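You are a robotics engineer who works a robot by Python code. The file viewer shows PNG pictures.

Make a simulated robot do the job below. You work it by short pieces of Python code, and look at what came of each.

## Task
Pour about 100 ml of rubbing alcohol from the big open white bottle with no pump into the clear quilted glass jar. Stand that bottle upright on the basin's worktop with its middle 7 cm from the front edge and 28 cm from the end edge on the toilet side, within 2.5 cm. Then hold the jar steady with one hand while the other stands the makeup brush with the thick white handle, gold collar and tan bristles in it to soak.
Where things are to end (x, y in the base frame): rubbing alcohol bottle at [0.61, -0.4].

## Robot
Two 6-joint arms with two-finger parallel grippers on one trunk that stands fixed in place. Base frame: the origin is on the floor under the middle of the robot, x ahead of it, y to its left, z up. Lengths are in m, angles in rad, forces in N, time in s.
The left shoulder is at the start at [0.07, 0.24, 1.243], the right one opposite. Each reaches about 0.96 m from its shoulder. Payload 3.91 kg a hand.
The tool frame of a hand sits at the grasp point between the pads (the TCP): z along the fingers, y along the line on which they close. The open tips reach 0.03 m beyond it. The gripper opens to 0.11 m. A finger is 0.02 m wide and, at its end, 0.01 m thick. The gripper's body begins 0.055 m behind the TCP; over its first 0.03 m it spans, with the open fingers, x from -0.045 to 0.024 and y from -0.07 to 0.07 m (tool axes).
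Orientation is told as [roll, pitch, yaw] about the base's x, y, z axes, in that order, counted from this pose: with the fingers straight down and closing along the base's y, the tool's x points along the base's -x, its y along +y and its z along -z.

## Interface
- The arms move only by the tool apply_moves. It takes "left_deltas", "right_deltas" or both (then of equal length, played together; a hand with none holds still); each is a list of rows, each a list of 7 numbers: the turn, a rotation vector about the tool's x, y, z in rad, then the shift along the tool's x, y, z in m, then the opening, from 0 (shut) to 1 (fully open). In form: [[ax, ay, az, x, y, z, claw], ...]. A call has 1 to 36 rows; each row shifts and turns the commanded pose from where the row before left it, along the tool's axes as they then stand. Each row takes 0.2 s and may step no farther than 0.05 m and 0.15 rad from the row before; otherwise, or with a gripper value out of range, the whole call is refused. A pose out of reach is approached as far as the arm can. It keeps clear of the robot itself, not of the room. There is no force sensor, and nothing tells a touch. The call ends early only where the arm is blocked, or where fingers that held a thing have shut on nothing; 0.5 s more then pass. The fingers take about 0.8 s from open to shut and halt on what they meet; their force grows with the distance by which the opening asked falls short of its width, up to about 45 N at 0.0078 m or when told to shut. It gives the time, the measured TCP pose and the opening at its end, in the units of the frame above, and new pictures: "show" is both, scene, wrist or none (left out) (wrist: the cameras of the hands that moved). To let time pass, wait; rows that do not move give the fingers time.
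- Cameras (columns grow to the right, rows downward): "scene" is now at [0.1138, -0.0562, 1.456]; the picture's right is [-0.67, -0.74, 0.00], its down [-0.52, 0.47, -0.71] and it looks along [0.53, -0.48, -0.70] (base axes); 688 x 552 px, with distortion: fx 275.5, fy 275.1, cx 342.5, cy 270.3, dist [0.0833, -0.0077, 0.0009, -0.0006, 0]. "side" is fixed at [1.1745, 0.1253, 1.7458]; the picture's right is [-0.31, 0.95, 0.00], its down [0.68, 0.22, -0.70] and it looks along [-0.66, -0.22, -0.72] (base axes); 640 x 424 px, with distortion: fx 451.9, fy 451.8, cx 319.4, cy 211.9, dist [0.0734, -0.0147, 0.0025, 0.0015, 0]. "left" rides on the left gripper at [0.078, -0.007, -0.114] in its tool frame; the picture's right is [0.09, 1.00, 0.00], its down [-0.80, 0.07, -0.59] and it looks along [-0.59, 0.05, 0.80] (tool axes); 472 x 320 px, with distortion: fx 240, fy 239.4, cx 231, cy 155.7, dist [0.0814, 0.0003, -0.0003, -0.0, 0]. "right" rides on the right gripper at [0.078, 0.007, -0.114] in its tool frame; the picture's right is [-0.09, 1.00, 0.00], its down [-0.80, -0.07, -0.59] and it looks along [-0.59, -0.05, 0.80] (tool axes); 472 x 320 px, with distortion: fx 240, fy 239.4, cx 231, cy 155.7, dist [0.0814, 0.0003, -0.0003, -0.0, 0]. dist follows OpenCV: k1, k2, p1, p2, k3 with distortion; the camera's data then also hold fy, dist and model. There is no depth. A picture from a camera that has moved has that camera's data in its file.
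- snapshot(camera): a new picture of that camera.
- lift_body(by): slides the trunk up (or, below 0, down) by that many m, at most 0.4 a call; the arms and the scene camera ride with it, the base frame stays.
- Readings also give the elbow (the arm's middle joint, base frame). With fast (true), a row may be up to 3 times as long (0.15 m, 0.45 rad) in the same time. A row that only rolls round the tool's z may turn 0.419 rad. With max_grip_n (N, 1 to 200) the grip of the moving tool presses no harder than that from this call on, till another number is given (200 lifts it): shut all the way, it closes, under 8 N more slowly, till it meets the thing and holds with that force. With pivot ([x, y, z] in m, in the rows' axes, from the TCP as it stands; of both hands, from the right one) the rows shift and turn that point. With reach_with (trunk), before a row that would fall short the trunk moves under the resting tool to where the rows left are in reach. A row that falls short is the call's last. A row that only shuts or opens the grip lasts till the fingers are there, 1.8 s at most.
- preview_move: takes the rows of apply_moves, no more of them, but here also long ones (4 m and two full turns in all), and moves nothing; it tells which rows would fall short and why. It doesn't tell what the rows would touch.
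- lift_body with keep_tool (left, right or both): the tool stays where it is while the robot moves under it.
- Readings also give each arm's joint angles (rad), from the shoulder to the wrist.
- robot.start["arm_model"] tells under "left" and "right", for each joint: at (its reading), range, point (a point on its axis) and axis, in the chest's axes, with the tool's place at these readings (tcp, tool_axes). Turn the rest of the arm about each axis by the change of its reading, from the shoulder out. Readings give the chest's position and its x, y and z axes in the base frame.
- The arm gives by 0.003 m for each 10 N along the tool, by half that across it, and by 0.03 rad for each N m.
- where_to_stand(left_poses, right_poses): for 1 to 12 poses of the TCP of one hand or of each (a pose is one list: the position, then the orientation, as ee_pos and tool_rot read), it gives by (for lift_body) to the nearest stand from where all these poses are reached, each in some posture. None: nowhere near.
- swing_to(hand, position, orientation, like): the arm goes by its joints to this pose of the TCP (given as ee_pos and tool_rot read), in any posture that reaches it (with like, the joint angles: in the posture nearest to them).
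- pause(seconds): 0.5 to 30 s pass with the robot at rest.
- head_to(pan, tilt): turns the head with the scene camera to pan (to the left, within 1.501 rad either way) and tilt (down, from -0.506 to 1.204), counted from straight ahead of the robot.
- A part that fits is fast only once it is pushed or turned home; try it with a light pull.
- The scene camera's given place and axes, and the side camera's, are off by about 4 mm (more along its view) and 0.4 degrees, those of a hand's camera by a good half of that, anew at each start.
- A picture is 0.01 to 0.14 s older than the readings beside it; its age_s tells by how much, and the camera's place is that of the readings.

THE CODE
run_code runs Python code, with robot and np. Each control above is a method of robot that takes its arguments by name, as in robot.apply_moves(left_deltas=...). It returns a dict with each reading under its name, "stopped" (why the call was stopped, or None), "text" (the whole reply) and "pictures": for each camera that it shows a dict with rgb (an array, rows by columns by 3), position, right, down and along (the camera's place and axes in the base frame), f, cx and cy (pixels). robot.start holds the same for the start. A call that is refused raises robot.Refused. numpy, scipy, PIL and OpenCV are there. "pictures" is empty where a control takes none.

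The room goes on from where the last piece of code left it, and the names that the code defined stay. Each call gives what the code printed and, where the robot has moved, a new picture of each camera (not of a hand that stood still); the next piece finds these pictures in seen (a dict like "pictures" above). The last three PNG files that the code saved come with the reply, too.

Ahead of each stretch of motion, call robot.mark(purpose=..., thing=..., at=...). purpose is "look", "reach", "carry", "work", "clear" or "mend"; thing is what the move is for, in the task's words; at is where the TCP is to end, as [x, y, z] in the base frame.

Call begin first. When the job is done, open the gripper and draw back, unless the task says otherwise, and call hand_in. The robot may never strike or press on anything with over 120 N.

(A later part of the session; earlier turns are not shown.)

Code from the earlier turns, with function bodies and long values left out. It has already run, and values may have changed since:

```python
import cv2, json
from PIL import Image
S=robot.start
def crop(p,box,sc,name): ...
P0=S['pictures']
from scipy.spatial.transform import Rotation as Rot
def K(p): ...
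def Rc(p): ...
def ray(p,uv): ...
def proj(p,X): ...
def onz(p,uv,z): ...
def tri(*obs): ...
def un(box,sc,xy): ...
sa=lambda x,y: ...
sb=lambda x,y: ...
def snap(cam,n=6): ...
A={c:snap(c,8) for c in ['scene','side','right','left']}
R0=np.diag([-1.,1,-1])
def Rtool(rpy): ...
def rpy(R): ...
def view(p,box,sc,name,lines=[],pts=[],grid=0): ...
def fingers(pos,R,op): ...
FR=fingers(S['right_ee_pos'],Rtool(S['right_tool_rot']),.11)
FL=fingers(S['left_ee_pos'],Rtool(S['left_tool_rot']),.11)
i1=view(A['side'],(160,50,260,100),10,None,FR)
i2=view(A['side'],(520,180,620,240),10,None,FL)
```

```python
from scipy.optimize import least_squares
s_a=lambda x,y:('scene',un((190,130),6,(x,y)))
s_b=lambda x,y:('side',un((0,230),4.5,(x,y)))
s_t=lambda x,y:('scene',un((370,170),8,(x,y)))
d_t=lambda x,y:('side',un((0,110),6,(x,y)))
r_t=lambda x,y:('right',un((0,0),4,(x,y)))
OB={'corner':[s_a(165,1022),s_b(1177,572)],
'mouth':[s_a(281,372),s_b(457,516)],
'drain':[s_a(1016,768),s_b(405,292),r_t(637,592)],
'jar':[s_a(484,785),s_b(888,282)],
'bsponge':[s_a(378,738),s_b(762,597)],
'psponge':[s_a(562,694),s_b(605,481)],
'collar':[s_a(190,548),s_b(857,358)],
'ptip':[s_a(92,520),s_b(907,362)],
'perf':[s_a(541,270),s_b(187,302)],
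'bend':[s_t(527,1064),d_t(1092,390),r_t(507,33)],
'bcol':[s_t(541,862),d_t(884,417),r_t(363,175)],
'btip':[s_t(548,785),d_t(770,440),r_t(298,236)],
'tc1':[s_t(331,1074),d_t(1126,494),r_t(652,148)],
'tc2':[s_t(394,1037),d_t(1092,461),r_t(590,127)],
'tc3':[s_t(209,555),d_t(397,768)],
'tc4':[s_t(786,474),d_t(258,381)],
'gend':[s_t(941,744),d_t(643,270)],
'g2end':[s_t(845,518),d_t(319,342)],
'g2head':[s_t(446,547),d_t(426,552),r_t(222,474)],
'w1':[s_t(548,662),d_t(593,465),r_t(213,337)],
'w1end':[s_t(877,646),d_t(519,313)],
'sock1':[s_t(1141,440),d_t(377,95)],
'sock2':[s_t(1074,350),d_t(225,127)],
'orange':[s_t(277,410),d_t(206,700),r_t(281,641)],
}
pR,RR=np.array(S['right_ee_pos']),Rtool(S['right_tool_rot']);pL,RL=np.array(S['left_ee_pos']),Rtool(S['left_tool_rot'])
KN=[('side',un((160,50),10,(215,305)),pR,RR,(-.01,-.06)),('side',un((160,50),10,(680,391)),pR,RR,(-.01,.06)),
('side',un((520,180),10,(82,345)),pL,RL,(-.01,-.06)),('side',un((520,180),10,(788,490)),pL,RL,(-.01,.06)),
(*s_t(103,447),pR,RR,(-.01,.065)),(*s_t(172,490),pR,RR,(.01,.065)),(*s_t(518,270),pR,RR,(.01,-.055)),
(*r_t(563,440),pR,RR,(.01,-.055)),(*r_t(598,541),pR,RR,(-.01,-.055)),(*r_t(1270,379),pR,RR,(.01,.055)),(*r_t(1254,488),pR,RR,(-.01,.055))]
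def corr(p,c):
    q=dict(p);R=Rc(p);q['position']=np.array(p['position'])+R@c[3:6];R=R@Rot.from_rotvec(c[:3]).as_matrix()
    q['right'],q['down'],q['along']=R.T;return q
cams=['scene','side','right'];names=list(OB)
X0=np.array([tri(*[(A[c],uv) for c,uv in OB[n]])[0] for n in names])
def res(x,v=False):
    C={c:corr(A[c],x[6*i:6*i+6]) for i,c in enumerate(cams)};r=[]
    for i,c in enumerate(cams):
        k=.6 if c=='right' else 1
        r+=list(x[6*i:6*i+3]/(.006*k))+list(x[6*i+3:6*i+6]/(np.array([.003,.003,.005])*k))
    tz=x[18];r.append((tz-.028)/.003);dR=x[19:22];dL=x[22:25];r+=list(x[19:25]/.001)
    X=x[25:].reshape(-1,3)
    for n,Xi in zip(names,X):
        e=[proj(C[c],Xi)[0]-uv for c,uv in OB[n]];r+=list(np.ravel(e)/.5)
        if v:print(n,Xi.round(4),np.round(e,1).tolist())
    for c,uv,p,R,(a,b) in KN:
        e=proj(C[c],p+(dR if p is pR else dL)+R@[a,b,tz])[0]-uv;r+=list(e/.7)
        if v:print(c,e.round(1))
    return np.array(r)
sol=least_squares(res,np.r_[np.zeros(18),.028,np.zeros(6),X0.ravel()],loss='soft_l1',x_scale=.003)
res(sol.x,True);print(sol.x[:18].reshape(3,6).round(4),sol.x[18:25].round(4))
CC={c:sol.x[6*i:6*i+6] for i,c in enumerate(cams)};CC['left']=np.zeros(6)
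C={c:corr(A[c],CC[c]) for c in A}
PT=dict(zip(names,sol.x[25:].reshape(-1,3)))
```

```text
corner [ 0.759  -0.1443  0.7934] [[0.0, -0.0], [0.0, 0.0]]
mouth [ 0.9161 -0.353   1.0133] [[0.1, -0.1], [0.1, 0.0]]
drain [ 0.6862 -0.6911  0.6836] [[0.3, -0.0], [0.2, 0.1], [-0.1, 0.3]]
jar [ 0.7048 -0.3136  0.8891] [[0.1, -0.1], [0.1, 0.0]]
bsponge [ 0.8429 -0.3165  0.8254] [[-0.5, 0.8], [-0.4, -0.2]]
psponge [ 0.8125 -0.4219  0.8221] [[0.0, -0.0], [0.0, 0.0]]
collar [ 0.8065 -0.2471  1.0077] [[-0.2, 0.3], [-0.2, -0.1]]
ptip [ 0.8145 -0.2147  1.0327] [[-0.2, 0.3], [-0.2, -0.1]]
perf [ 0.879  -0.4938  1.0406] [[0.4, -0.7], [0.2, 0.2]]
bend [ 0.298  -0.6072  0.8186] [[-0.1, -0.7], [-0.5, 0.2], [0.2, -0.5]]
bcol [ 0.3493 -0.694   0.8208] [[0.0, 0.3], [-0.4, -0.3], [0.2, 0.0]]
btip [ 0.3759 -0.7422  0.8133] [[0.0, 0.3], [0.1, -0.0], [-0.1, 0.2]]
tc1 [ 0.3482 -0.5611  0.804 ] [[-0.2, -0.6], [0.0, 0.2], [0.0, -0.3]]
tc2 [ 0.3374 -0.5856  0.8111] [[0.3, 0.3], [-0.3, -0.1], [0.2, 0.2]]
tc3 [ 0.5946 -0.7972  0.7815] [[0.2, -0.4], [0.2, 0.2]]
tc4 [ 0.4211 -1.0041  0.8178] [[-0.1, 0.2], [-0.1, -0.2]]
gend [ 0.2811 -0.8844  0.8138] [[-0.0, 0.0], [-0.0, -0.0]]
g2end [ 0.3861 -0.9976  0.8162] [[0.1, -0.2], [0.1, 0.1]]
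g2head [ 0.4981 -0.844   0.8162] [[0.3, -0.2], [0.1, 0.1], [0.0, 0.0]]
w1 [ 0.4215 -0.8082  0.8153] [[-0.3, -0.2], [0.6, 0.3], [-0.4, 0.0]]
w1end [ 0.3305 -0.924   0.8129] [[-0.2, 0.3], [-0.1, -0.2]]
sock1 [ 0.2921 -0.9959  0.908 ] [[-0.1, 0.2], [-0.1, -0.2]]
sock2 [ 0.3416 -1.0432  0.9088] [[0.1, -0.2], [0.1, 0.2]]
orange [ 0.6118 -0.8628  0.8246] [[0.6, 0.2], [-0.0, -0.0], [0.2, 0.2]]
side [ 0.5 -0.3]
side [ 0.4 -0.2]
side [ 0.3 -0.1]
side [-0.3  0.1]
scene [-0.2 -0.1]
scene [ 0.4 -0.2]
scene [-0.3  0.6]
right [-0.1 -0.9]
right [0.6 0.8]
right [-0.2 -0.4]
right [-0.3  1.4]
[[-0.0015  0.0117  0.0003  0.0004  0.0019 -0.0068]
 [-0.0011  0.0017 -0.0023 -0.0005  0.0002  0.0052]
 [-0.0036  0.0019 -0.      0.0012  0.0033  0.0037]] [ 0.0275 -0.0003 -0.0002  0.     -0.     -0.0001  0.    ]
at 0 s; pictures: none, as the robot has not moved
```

```python
def ortho(p,z,x0,x1,y0,y1,res=0.0005,O=np.zeros(3),ex=np.array([1.,0,0]),ey=np.array([0,1.,0]),grid=.05):
    xs=np.arange(x0,x1,res);ys=np.arange(y1,y0,-res);X,Y=np.meshgrid(xs,ys)
    W=O+X[...,None]*ex+Y[...,None]*ey+np.array([0,0,z])
    c=(W-p['position'])@Rc(p);x=c[...,0]/c[...,2];y=c[...,1]/c[...,2];k1,k2,p1,p2,_=p['dist'];r2=x*x+y*y;g=1+k1*r2+k2*r2*r2
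    u=p['f']*(x*g+2*p1*x*y+p2*(r2+2*x*x))+p['cx'];v=p['fy']*(y*g+p1*(r2+2*y*y)+2*p2*x*y)+p['cy']
    im=cv2.remap(p['rgb'],u.astype(np.float32),v.astype(np.float32),cv2.INTER_CUBIC)
    if grid:
        for gx in np.arange(np.ceil(x0/grid)*grid,x1,grid):
            for gy in np.arange(np.ceil(y0/grid)*grid,y1,grid):
                cv2.drawMarker(im,(int(round((gx-x0)/res)),int(round((y1-gy)/res))),(0,160,255),cv2.MARKER_CROSS,7)
            cv2.putText(im,'%.2f'%gx,(int((gx-x0)/res)-15,12),0,.4,(0,255,0))
        for gy in np.arange(np.ceil(y0/grid)*grid,y1,grid): cv2.putText(im,'%.2f'%gy,(0,int((y1-gy)/res)+4),0,.4,(0,255,0))
    return im
for z in(.797,):
  E=[onz(C['side'],s_b(*a)[1],z) for a in[(925,0),(1000,168),(1100,400),(1177,572)]]+[onz(C['side'],d_t(*a)[1],z) for a in[(960,132),(1135,495),(1317,895)]]
  E=np.array(E);print(E.round(4));d=np.linalg.svd(E-E.mean(0))[2][0];print(d,np.degrees(np.arctan2(d[1],d[0])))
  E=np.array([onz(C['right'],r_t(*a)[1],z) for a in[(500,0),(800,251),(1100,500),(1312,678)]]);print(E.round(4));d=np.linalg.svd(E-E.mean(0))[2][0];print(d,np.degrees(np.arctan2(d[1],d[0])))
  E=np.array([onz(C['side'],s_b(*a)[1],z) for a in[(1177,578),(900,700),(520,872)]]);d=np.linalg.svd(E-E.mean(0))[2][0];print(d,np.degrees(np.arctan2(d[1],d[0])))
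```

```text
[[ 0.4622 -0.4419  0.797 ]
 [ 0.5654 -0.3385  0.797 ]
 [ 0.6856 -0.2196  0.797 ]
 [ 0.7606 -0.1433  0.797 ]
 [ 0.0992 -0.8109  0.797 ]
 [ 0.3407 -0.5619  0.797 ]
 [ 0.5433 -0.3576  0.797 ]]
[ 7.04481477e-01  7.09722374e-01 -1.34914187e-17] 45.212331388851176
[[ 0.2883 -0.6143  0.797 ]
 [ 0.4028 -0.4988  0.797 ]
 [ 0.5665 -0.3368  0.797 ]
 [ 0.725  -0.1847  0.797 ]]
[0.71284772 0.70131884 0.        ] 44.532911053977465
[ 0.69086252 -0.72298615  0.        ] -46.301576312930884
at 0 s; pictures: none, as the robot has not moved
```

```python
U=np.array([-1,-1,0])/2**.5;V=np.array([1,-1,0])/2**.5;Z=np.array([0,0,1.]);O=np.array([.7605,-.1435,0]);MV=np.array([U,V,Z]).T
W=lambda u,v,z:O+u*U+v*V+z*Z
toV=lambda X:(np.array(X)-O)@MV
for n in PT:print(n,toV(PT[n]).round(4))
print('target',toV([.61,-.4,0]),W(.28,.07,0))
print('shoulders',toV([.07,.24,1.243]),toV([.07,-.24,1.243]),toV(pL),toV(pR),toV(C['scene']['position']),toV(C['side']['position']))
Image.fromarray(ortho(C['side'],.80,-.1,.5,-.05,.5,O=O,ex=U,ey=V)).save('a.png')
Image.fromarray(ortho(C['scene'],.80,-.1,.5,-.05,.5,O=O,ex=U,ey=V)).save('b.png')
view(C['side'],(60,320,180,424),10,'c.png');
```

```text
corner [ 1.600e-03 -5.000e-04  7.934e-01]
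mouth [0.0381 0.2582 1.0133]
drain [0.4398 0.3346 0.6836]
jar [0.1597 0.0809 0.8891]
bsponge [0.064  0.1806 0.8254]
psponge [0.1601 0.2336 0.8221]
collar [0.0407 0.1057 1.0077]
ptip [0.0121 0.0885 1.0327]
perf [0.1639 0.3315 1.0406]
bend [6.549e-01 8.000e-04 8.186e-01]
bcol [0.68   0.0985 0.8208]
btip [0.6953 0.1514 0.8133]
tc1 [0.5868 0.0037 0.804 ]
tc2 [0.6118 0.0134 0.8111]
tc3 [0.5795 0.3449 0.7815]
tc4 [0.8485 0.3685 0.8178]
gend [0.8629 0.1849 0.8138]
g2end [0.8686 0.3392 0.8162]
g2head [0.6809 0.3097 0.8162]
w1 [0.7098 0.2303 0.8153]
w1end [0.856  0.2478 0.8129]
sock1 [0.9339 0.2715 0.908 ]
sock2 [0.9324 0.34   0.9088]
orange [0.6137 0.4035 0.8246]
target [0.28779246 0.07495332 0.        ] [ 0.61200758 -0.39098737  0.        ]
shoulders [ 0.21708178 -0.75943268  1.243     ] [ 0.55649304 -0.42002143  1.243     ] [-0.14785603 -0.58824213  1.1318    ] [ 0.5032479  -0.10019703  1.2134    ] [ 0.39627205 -0.52515299  1.4593881 ] [-0.47946997  0.10151075  1.74191579]
at 0 s; pictures: a.png, b.png, c.png
```

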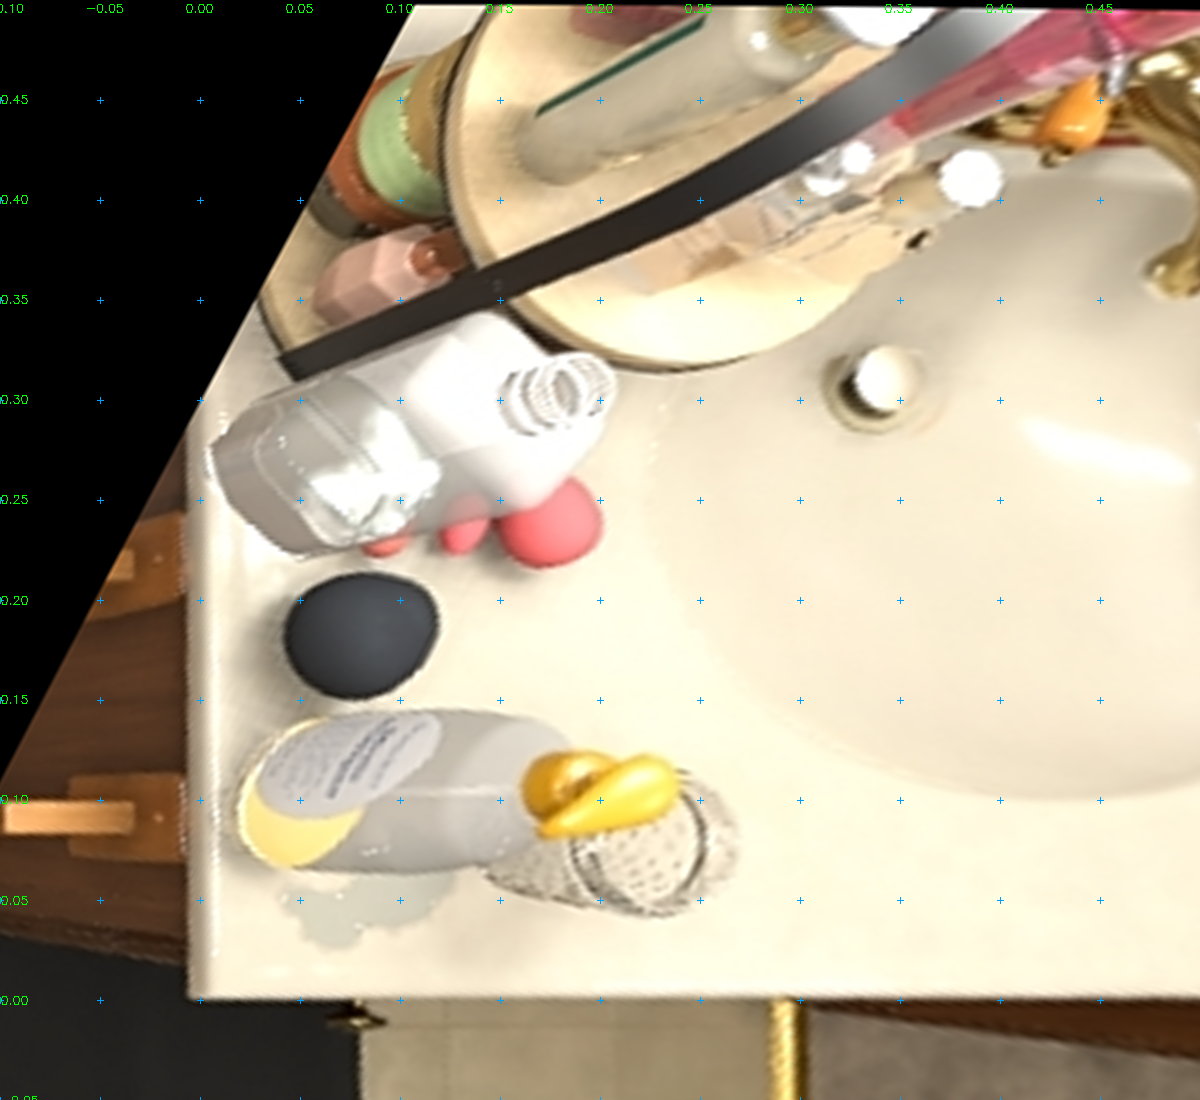

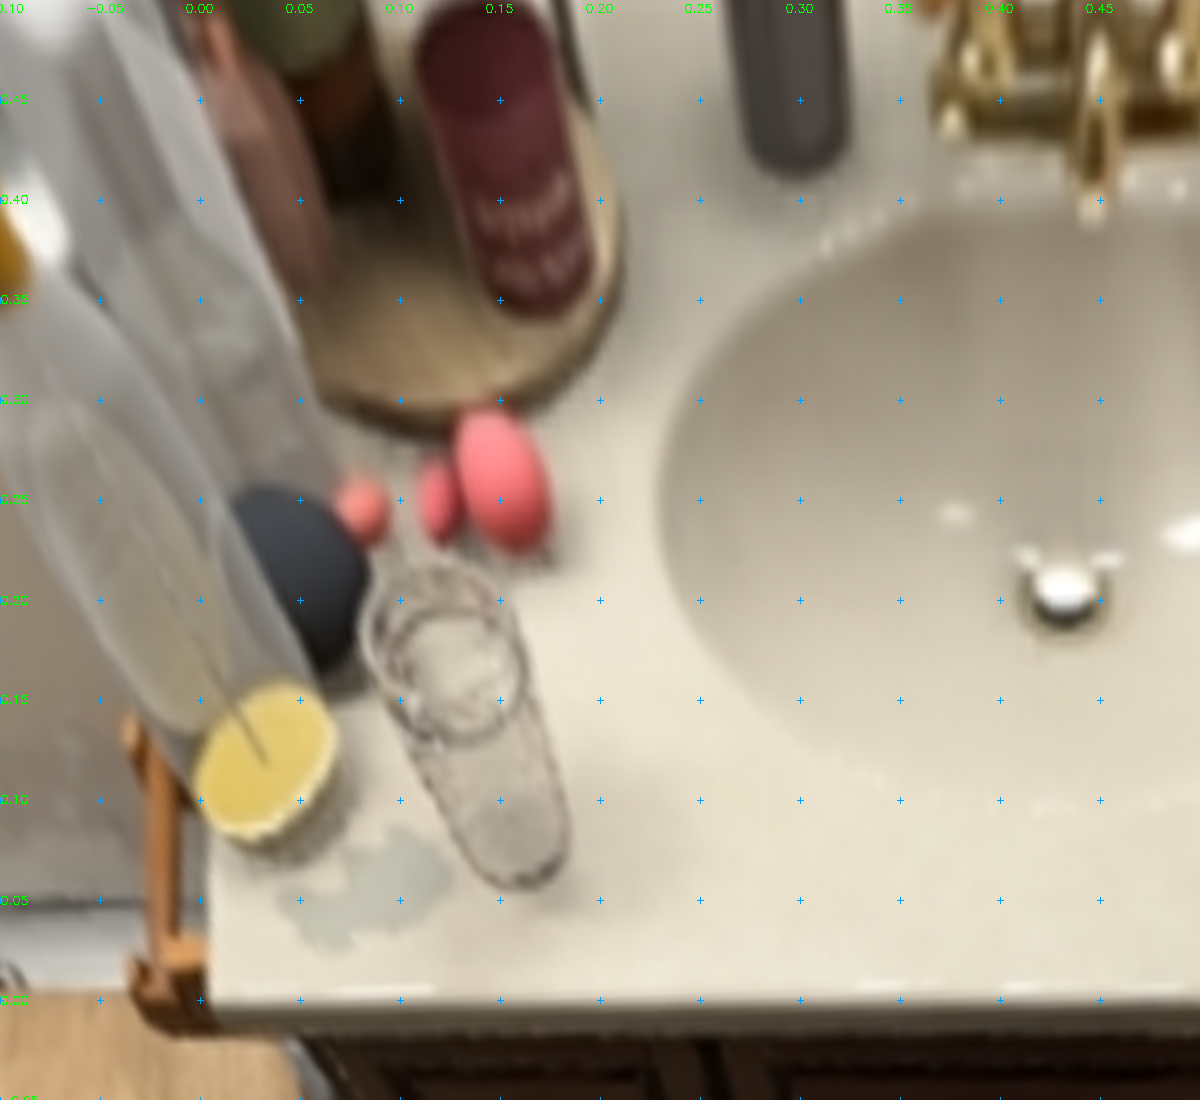

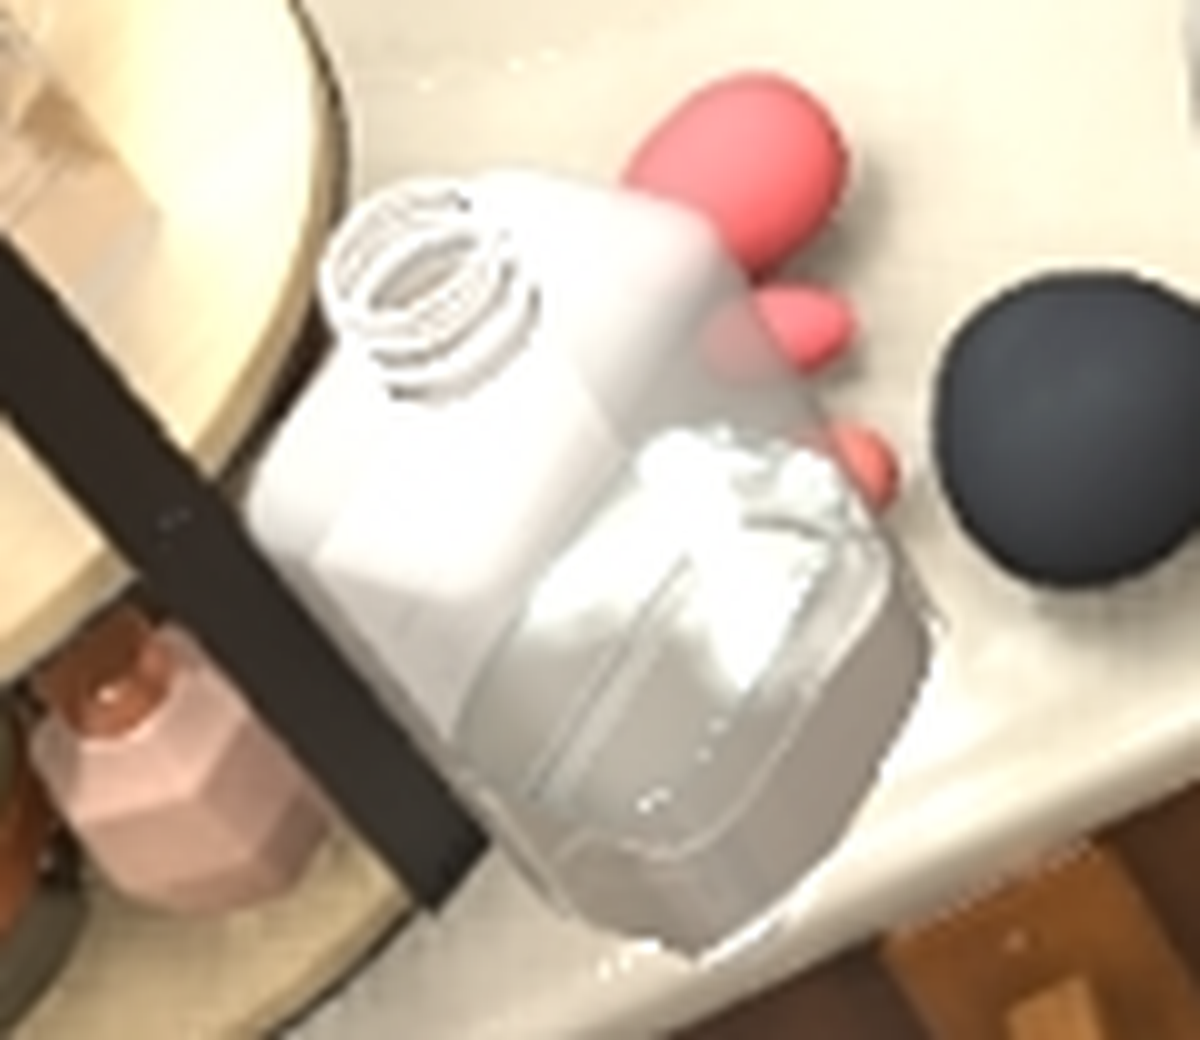

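```python
def rrect(c,a,b,r,ang,z):
    pts=[]
    for k,(sx,sy) in enumerate([(1,1),(-1,1),(-1,-1),(1,-1)]):
        for t in np.linspace(0,np.pi/2,6)+k*np.pi/2: pts.append([sx*(a/2-r)+r*np.cos(t),sy*(b/2-r)+r*np.sin(t),0])
    pts.append(pts[0]);return Rot.from_euler('z',ang).apply(pts)+[c[0],c[1],z]
def circ(c,r,z): t=np.linspace(0,2*np.pi,40);return np.c_[c[0]+r*np.cos(t),c[1]+r*np.sin(t),0*t+z]
B=PT['mouth'].copy();J=PT['jar'].copy()
L=[rrect(B,.07,.07,.012,0,z) for z in(.802,.865,.975)]+[circ(B,.015,1.013)]+[circ(J,.032,.889),circ(J,.028,.80)]+[circ(W(.115,.38,0),.098,z) for z in(.81,.975)]
view(C['side'],(50,270,240,424),7,'a.png',L)
view(C['scene'],(205,170,305,310),9,'b.png',L);
ims=[ortho(C[c],z,B[0]-.08,B[0]+.08,B[1]-.08,B[1]+.08,res=.0004,grid=.02) for c in('side','scene') for z in(.803,.865,.975)]
Image.fromarray(np.vstack([np.hstack(ims[:3]),np.hstack(ims[3:])])).save('c.png')
```

```text
at 0 s; pictures: a.png, b.png, c.png
```

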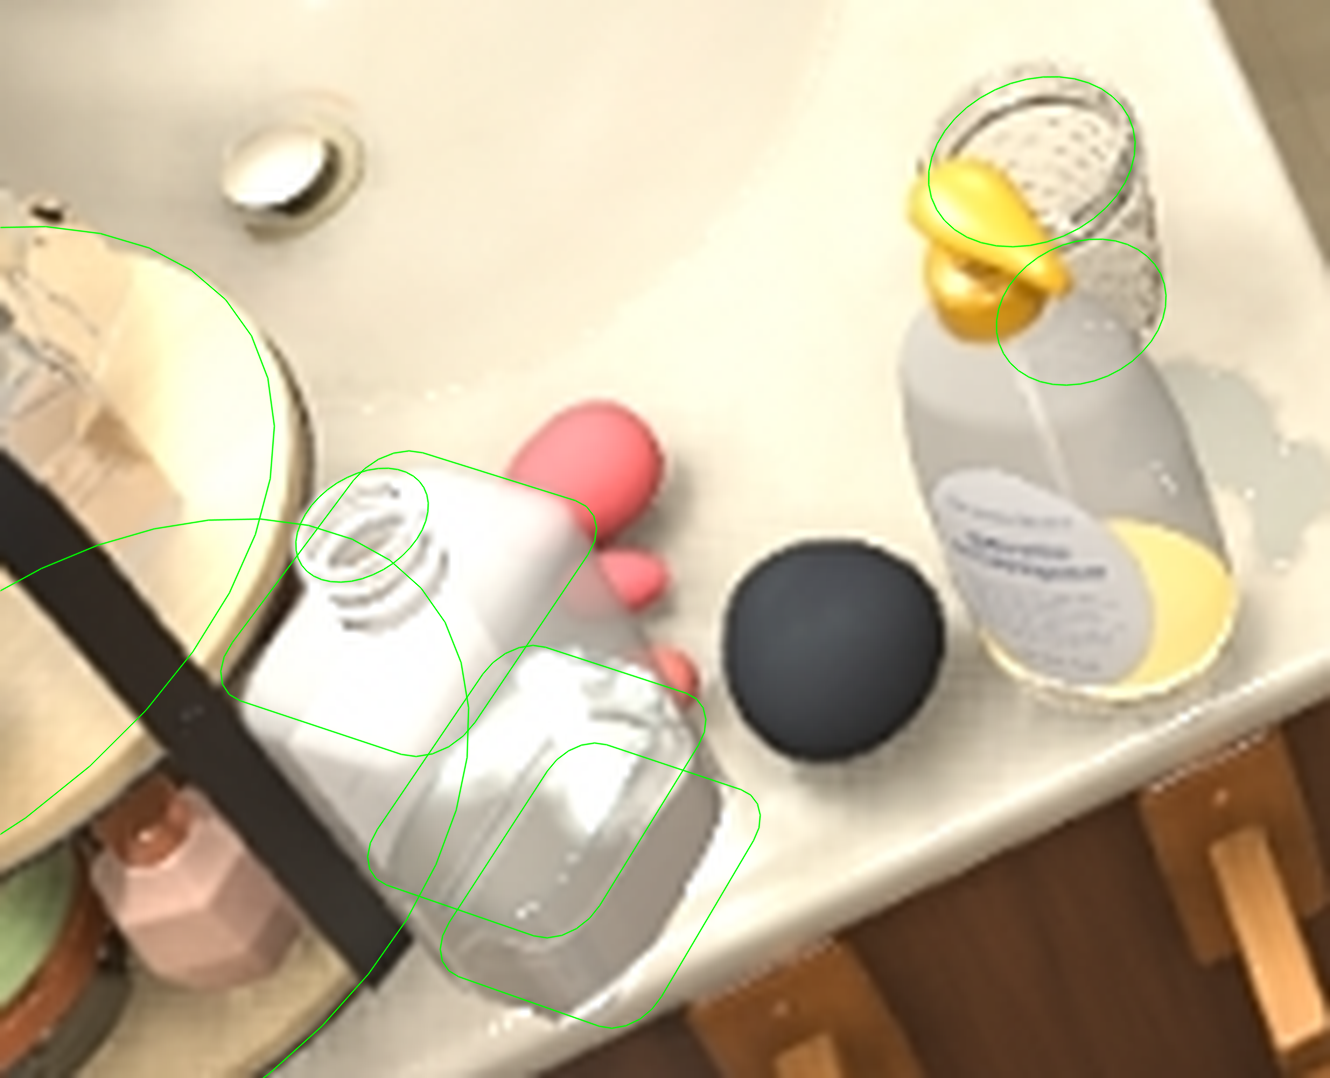

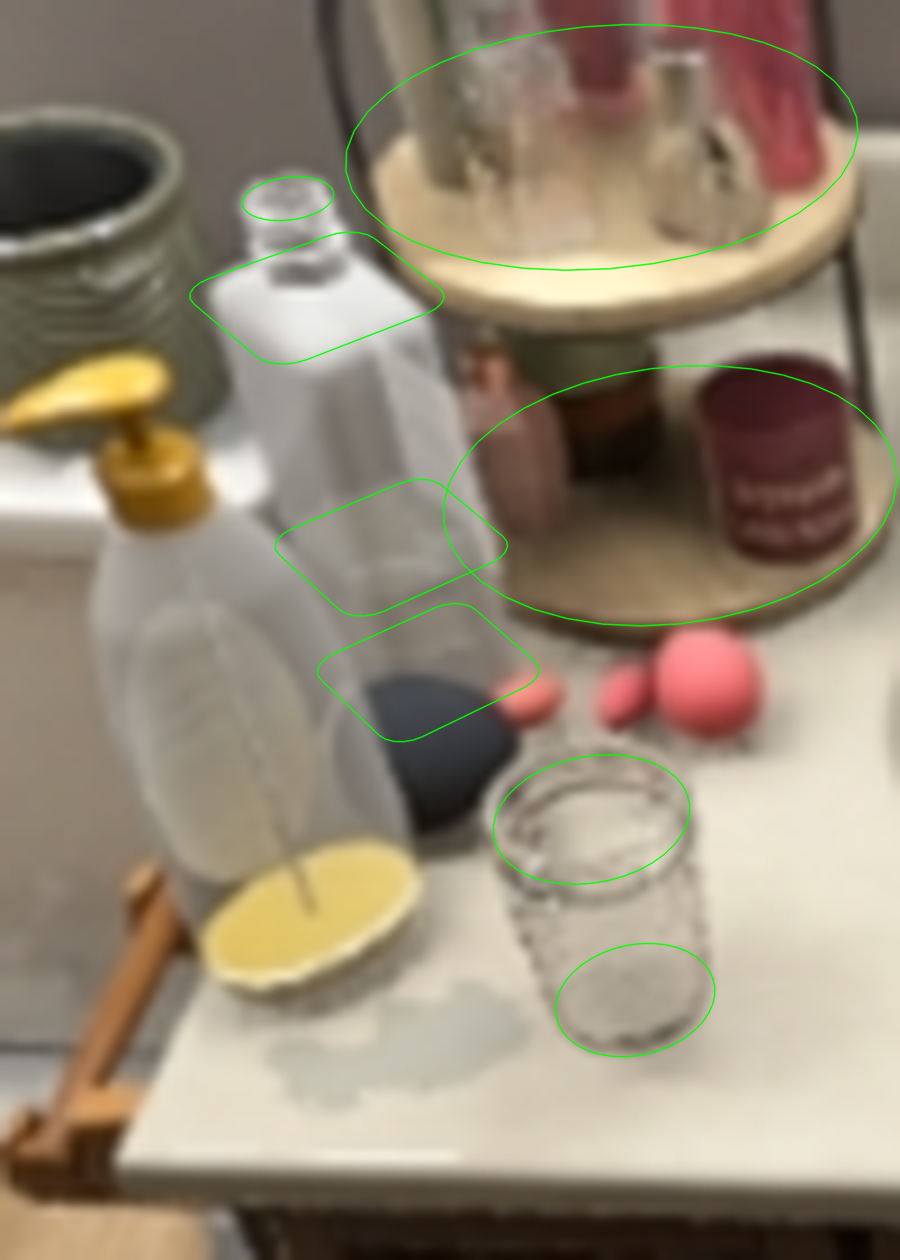

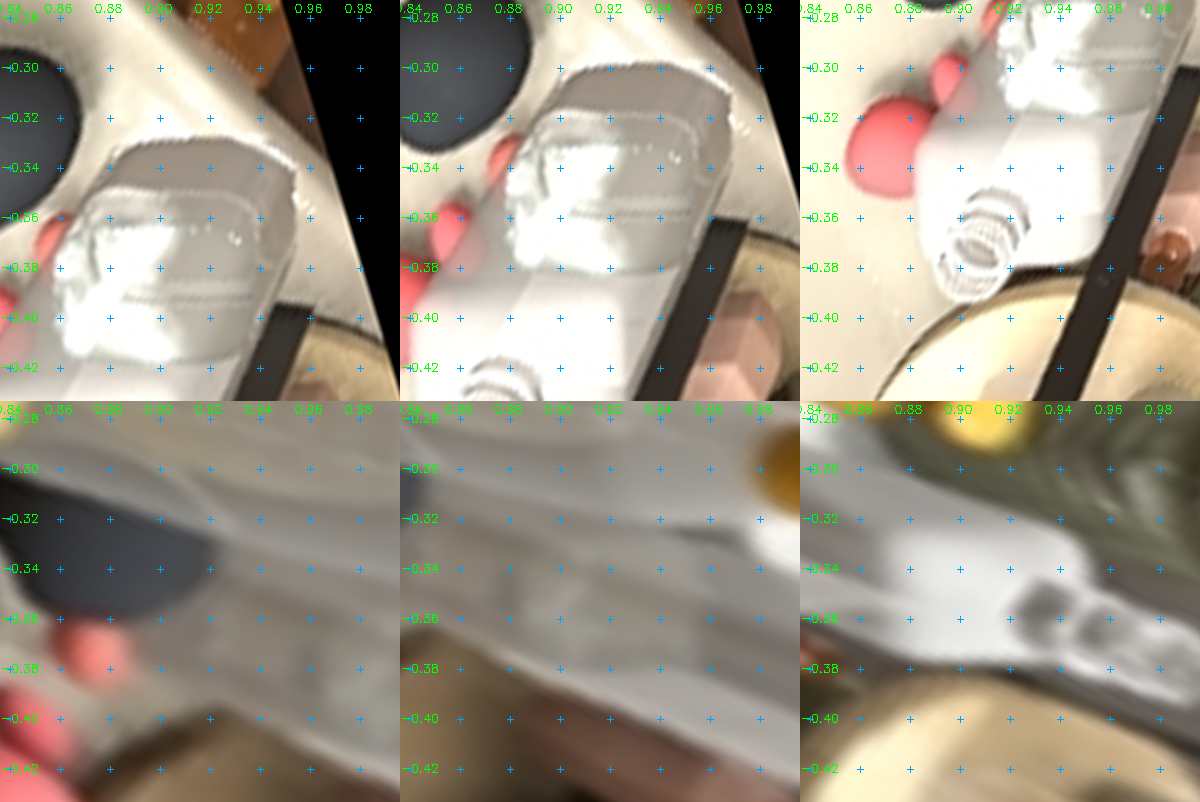

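```python
def sup(c,a,b,n,ang,z,N=60):
    t=np.linspace(0,2*np.pi,N);p=np.c_[a*np.sign(np.cos(t))*abs(np.cos(t))**(2/n),b*np.sign(np.sin(t))*abs(np.sin(t))**(2/n),0*t]
    return Rot.from_euler('z',ang).apply(p)+[c[0],c[1],z]
PU=PT['collar'].copy()
pump=[(.813,.042,.030),(.85,.047,.032),(.89,.048,.032),(.92,.046,.031),(.95,.040,.028),(.975,.030,.024),(.99,.018,.018),(1.01,.016,.016)]
Lp=[sup(PU,a,b,2,np.radians(-77),z) for z,a,b in pump]
Bc=np.array([.917,-.353])
Lb=[sup(Bc,.0375,.0275,4,np.radians(0),z) for z in(.803,.872,.965)]
TR=W(.12,.378,0)
Lt=[circ(TR,.1,z) for z in(.805,.95,.962)]
view(C['side'],(50,270,240,424),7,'a.png',Lp+Lb+Lt)
view(C['scene'],(205,170,305,310),9,'b.png',Lp+Lb+Lt);
def box(p,R,x,y,z):
    c=np.array([[a,b,d] for a in x for b in y for d in z]);E=[(0,1),(2,3),(4,5),(6,7),(0,2),(1,3),(4,6),(5,7),(0,4),(1,5),(2,6),(3,7)]
    c=c@R.T+p;return [c[list(e)] for e in E]
def gb(p,R): return box(p,R,(-.025,.025),(-.063,.063),(-.075,-.055))+box(p,R,(-.03,.03),(-.063,.063),(-.115,-.075))
i1=view(C['scene'],(370,0,520,235),4,None,gb(pR,RR));i2=view(C['side'],(510,60,640,240),940/180,None,gb(pL,RL))
Image.fromarray(np.hstack([i1[:939],i2[:939]])).save('c.png')
```

```text
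at 0 s; pictures: a.png, b.png, c.png
```

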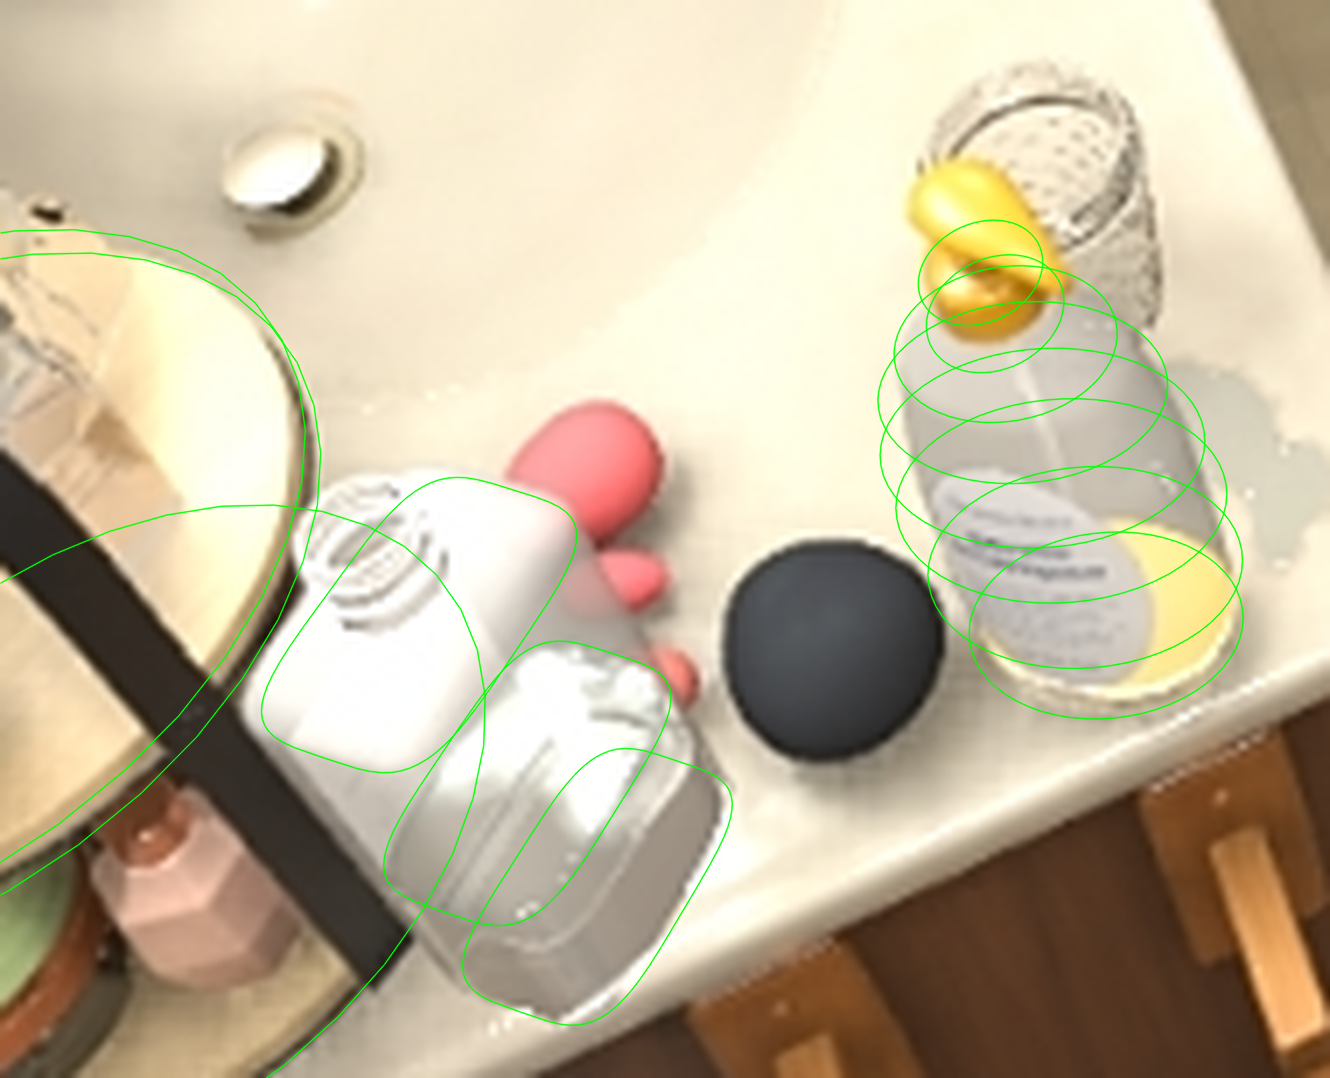

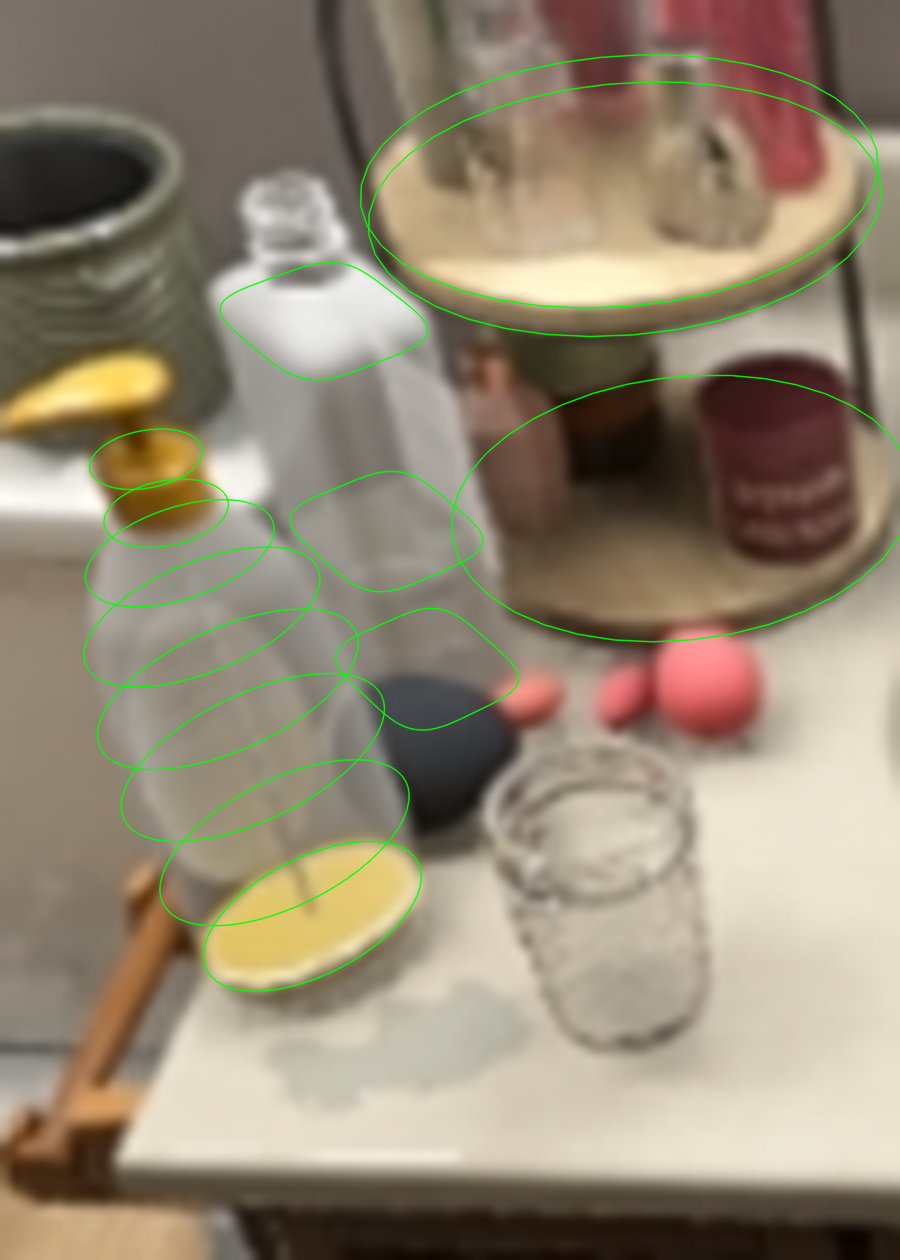

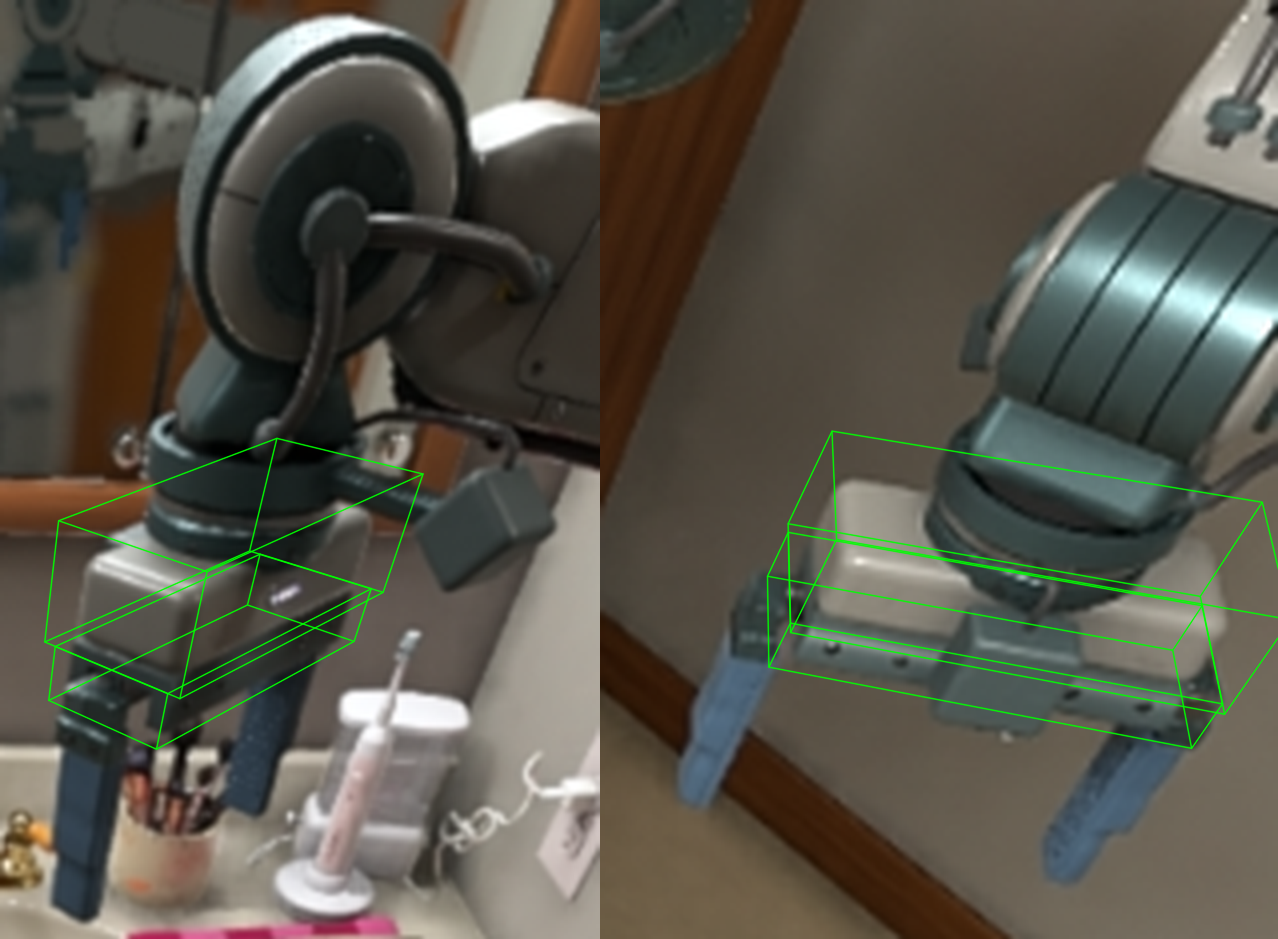

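```python
AM=S['arm_model'];IDX=[0,1,3,4,5,6]
def rodr(a,t):
    a=a/np.linalg.norm(a);Kx=np.array([[0,-a[2],a[1]],[a[2],0,-a[0]],[-a[1],a[0],0]]);return np.eye(3)+np.sin(t)*Kx+(1-np.cos(t))*Kx@Kx
CH0=np.array(S['chest position']);CHR=np.array(S['chest axes']).T
def fk(h,q,dz=0):
    m=AM[h];R=np.eye(3);t=np.zeros(3);pts=[]
    for k,i in enumerate(IDX):
        p=np.array(m['point'][i]);pts.append(R@p+t)
        Ri=rodr(np.array(m['axis'][i]),q[k]-m['at'][i]);t=R@(p-Ri@p)+t;R=R@Ri
    c=CH0+[0,0,dz]
    return CHR@(R@np.array(m['tcp'])+t)+c,CHR@R@np.array(m['tool_axes']).T,np.array(pts)@CHR.T+c
def lims(h): r=np.array(AM[h]['range'])[IDX];return r[:,0],r[:,1]
def ik(h,p,R,q0,dz=0):
    lo,hi=lims(h)
    def f(q):
        a,b,_=fk(h,q,dz);return np.r_[a-p,.2*Rot.from_matrix(b@R.T).as_rotvec(),1e-4*(q-q0)]
    s=least_squares(f,np.clip(q0,lo+1e-4,hi-1e-4),bounds=(lo,hi),max_nfev=60);return s.x,np.linalg.norm(s.fun[:6])
def ikall(h,p,R,dz=0,n=25):
    lo,hi=lims(h);out=[];rg=np.random.default_rng(0)
    for i in range(n):
        q,e=ik(h,p,R,rg.uniform(lo,hi),dz)
        if e<.001 and not any(np.abs(q-o).max()<.05 for o in out):out.append(q)
    return out
def ori(yaw,pitch,roll=0):
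    # fingers toward yaw, pitched down; roll 0 = camera on top
    y,p=np.radians(yaw),np.radians(pitch);z=np.array([np.cos(y)*np.cos(p),np.sin(y)*np.cos(p),-np.sin(p)]);x=np.array([np.cos(y)*np.sin(p),np.sin(y)*np.sin(p),np.cos(p)])
    return np.array([x,np.cross(z,x),z]).T@rodr(Z,np.radians(roll))
np.set_printoptions(suppress=True,precision=4,linewidth=170)
qR0=np.array(S['right_joint angles'])[IDX];qL0=np.array(S['left_joint angles'])[IDX]
print(fk('right',qR0)[0],fk('left',qL0)[0])
for dz in(0,-.1,-.2):
  print('dz',dz)
  for n,h,p,R in[('grasp','right',[.908,-.355,.915],ori(2,27)),('place','right',[.605,-.39,.915],ori(-45,27)),
   ('pour','right',[.655,-.40,.93],rodr(np.array([np.cos(-.5),np.sin(-.5),0]),-np.pi/2)@ori(-28.6,27)),
   ('jar','left',[.705,-.314,.845],ori(-42,25)),('brush','right',[.318,-.642,.82],ori(-60,55)),('brush2','right',[.318,-.642,.82],ori(-60,55,180))]:
    for q in ikall(h,np.array(p),R,dz,14): print(' ',n,q.round(2),'elbow',fk(h,q,dz)[2][2].round(2),toV(fk(h,q,dz)[2][2]).round(2))
```

```text
[ 0.3314 -0.4273  1.2154] [0.4475 0.3781 1.1327]
dz 0
  grasp [ 0.83  0.18  0.83 -2.76  0.59 -0.29] elbow [ 0.38 -0.31  0.99] [ 0.39 -0.15  0.99]
  grasp [ 0.83  0.18  0.83  0.38 -0.59  2.85] elbow [ 0.38 -0.31  0.99] [ 0.39 -0.15  0.99]
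  place [0.18 0.1  1.9  2.49 1.25 0.74] elbow [ 0.16 -0.28  0.84] [ 0.52 -0.33  0.84]
  place [ 0.18  0.1   1.9  -0.65 -1.25 -2.4 ] elbow [ 0.16 -0.28  0.84] [ 0.52 -0.33  0.84]
  pour [ 0.26  0.01  1.58  1.76  1.   -0.33] elbow [ 0.2  -0.24  0.85] [ 0.47 -0.33  0.85]
  pour [ 0.26  0.01  1.58 -1.38 -1.    2.81] elbow [ 0.2  -0.24  0.85] [ 0.47 -0.33  0.85]
dz -0.1
  grasp [ 0.89  0.2   1.   -2.83  0.81 -0.19] elbow [ 0.39 -0.32  0.9 ] [ 0.38 -0.13  0.9 ]
  grasp [ 0.89  0.2   1.    0.31 -0.81  2.95] elbow [ 0.39 -0.32  0.9 ] [ 0.38 -0.13  0.9 ]
  place [0.32 0.11 2.04 2.55 1.48 0.57] elbow [ 0.22 -0.29  0.76] [ 0.49 -0.28  0.76]
  place [ 0.32  0.11  2.04 -0.59 -1.48 -2.57] elbow [ 0.22 -0.29  0.76] [ 0.49 -0.28  0.76]
  pour [ 0.35  0.01  1.76  1.91  1.07 -0.62] elbow [ 0.23 -0.24  0.76] [ 0.45 -0.31  0.76]
  pour [ 0.35  0.01  1.76 -1.23 -1.07  2.52] elbow [ 0.23 -0.24  0.76] [ 0.45 -0.31  0.76]
dz -0.2
  grasp [ 1.    0.2   1.08 -2.86  0.99 -0.15] elbow [ 0.42 -0.32  0.84] [ 0.37 -0.12  0.84]
  grasp [ 1.    0.2   1.08  0.28 -0.99  2.99] elbow [ 0.42 -0.32  0.84] [ 0.37 -0.12  0.84]
  place [0.52 0.12 2.1  2.57 1.69 0.41] elbow [ 0.29 -0.29  0.7 ] [ 0.44 -0.23  0.7 ]
  place [ 0.52  0.12  2.1  -0.57 -1.69 -2.73] elbow [ 0.29 -0.29  0.7 ] [ 0.44 -0.23  0.7 ]
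  pour [ 0.49  0.01  1.87 -1.11 -1.16  2.26] elbow [ 0.28 -0.24  0.69] [ 0.41 -0.27  0.69]
  pour [ 0.49  0.01  1.87  2.03  1.16 -0.88] elbow [ 0.28 -0.24  0.69] [ 0.41 -0.27  0.69]
at 0 s; pictures: none, as the robot has not moved
```

```python
pose6=lambda p,R:[float(a) for a in list(p)+list(rpy(R))]
for y in(-.314,-.28,-.26,-.25,-.245,-.24,-.23,-.21):
    for yaw,pit in((-45,20),(-75,0),(-90,0)):
        r=robot.where_to_stand(left_poses=[pose6([.705,y,.85],ori(yaw,pit))]);print(y,yaw,pit,r['text'][:160].replace('\n',' | '))
```

```text
-0.314 -45 20 by: None
code11:5: UserWarning: Gimbal lock detected. Setting third angle to zero since it is not possible to uniquely determine all angles.
  r=robot.where_to_stand(left_poses=[pose6([.705,y,.85],ori(yaw,pit))]);print(y,yaw,pit,r['text'][:160].replace('\n',' | '))
-0.314 -75 0 by: None
-0.314 -90 0 by: None
-0.28 -45 20 by: None
-0.28 -75 0 by: None
-0.28 -90 0 by: None
-0.26 -45 20 by: None
-0.26 -75 0 by: None
-0.26 -90 0 by: None
-0.25 -45 20 by: None
-0.25 -75 0 by: None
-0.25 -90 0 by: None
-0.245 -45 20 by: None
-0.245 -75 0 by: None
-0.245 -90 0 by: None
-0.24 -45 20 by: None
-0.24 -75 0 by: None
-0.24 -90 0 by: None
-0.23 -45 20 by: None
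-0.23 -75 0 by: None
-0.23 -90 0 by: None
-0.21 -45 20 by: None
-0.21 -75 0 by: None
-0.21 -90 0 by: -0.6
at 0 s; pictures: scene, side
```

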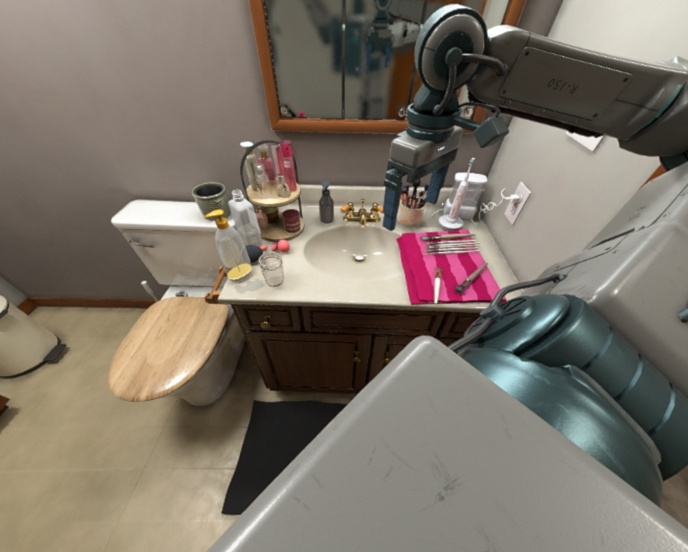

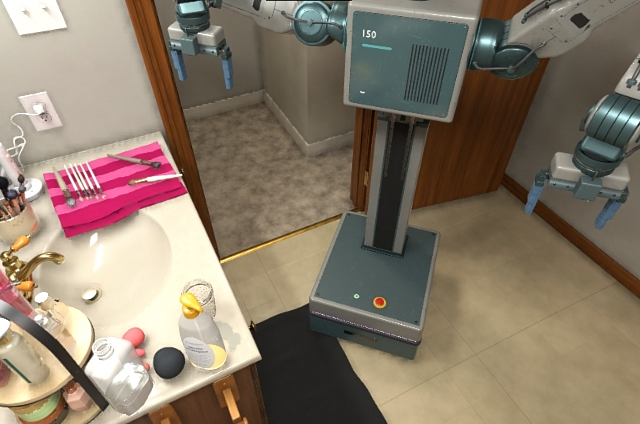

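```python
import warnings;warnings.filterwarnings('ignore')
def delta(p0,R0_,p1,R1,g): return [float(a) for a in list(Rot.from_matrix(R0_.T@R1).as_rotvec())+list(R0_.T@(np.array(p1)-p0))+[g]]
for dz in(0,-.1,-.2,-.6):
  for y in(-.24,-.21,-.18):
    p=np.array([.705,y,.85]);R=ori(-85,5)
    print(dz,y,[(q.round(2).tolist(),fk('left',q,dz)[2][2].round(2).tolist()) for q in ikall('left',p,R,dz,10)])
for p,R in[([.62,-.23,.85],ori(-85,5)),([.62,-.2,.85],ori(-85,5)),([.62,-.15,.85],ori(-85,5)),([.705,-.21,.95],ori(-85,5)),([.705,-.314,.85],ori(-45,20))]:
    print(p,robot.preview_move(left_deltas=[delta(pL,RL,p,R,1)])['text']);print(robot.where_to_stand(left_poses=[pose6(p,R)])['text'])
```

```text
0 -0.24 []
0 -0.21 [([0.92, -0.35, 0.2, -1.69, 1.12, -1.98], [0.39, 0.1, 1.03]), ([0.93, -0.35, 0.2, 1.45, -1.12, 1.16], [0.39, 0.1, 1.03])]
0 -0.18 [([0.81, -0.32, 0.44, -1.77, 1.18, -1.85], [0.37, 0.11, 0.99]), ([0.81, -0.32, 0.44, 1.37, -1.18, 1.29], [0.37, 0.11, 0.99])]
-0.1 -0.24 []
-0.1 -0.21 [([0.76, -0.4, 0.79, -1.95, 1.21, -1.52], [0.34, 0.08, 0.88]), ([0.76, -0.4, 0.79, 1.19, -1.21, 1.62], [0.34, 0.08, 0.88])]
-0.1 -0.18 [([0.72, -0.36, 0.86, -1.94, 1.26, -1.49], [0.34, 0.1, 0.87]), ([0.72, -0.36, 0.86, 1.2, -1.26, 1.65], [0.34, 0.1, 0.87])]
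-0.2 -0.24 []
-0.2 -0.21 []
-0.2 -0.18 [([0.76, -0.39, 1.07, -2.03, 1.33, -1.25], [0.35, 0.08, 0.78]), ([0.76, -0.39, 1.07, 1.11, -1.33, 1.89], [0.35, 0.08, 0.78])]
-0.6 -0.24 []
-0.6 -0.21 []
-0.6 -0.18 [([1.43, -0.38, 0.99, -2.02, 1.38, -0.67], [0.45, 0.09, 0.61]), ([1.43, -0.38, 0.99, 1.13, -1.38, 2.48], [0.45, 0.09, 0.61])]
[0.62, -0.23, 0.85] left hand would fall short: row 1 (row 1: joint 2 at its end (1 is at the shoulder); short by 0.677 m and 2.059 rad; no clear posture reaches the last pose from here; with reach_with the robot looks for a place from which the rows are in reach)
by: None
[0.62, -0.2, 0.85] left hand would fall short: row 1 (row 1: joint 2 at its end (1 is at the shoulder); short by 0.65 m and 2.059 rad; no clear posture reaches the last pose from here; with reach_with the robot looks for a place from which the rows are in reach)
by: None
[0.62, -0.15, 0.85] left hand would fall short: row 1 (row 1: joint 2 at its end (1 is at the shoulder); short by 0.607 m and 2.059 rad; the last pose is in reach with the trunk moved by -0.65 m; with reach_with the robot looks for a place from which the rows are in reach)
by: -0.7
[0.705, -0.21, 0.95] left hand would fall short: row 1 (row 1: joint 2 at its end (1 is at the shoulder); short by 0.653 m and 2.059 rad; the last pose is in reach with the trunk moved by 0.1 m; with reach_with the robot looks for a place from which the rows are in reach)
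by: None
[0.705, -0.314, 0.85] left hand would fall short: row 1 (row 1: joint 2 at its end (1 is at the shoulder); short by 0.774 m and 2.443 rad; no clear posture reaches the last pose from here; with reach_with the robot looks for a place from which the rows are in reach)
by: None
at 0 s; pictures: scene, side
```

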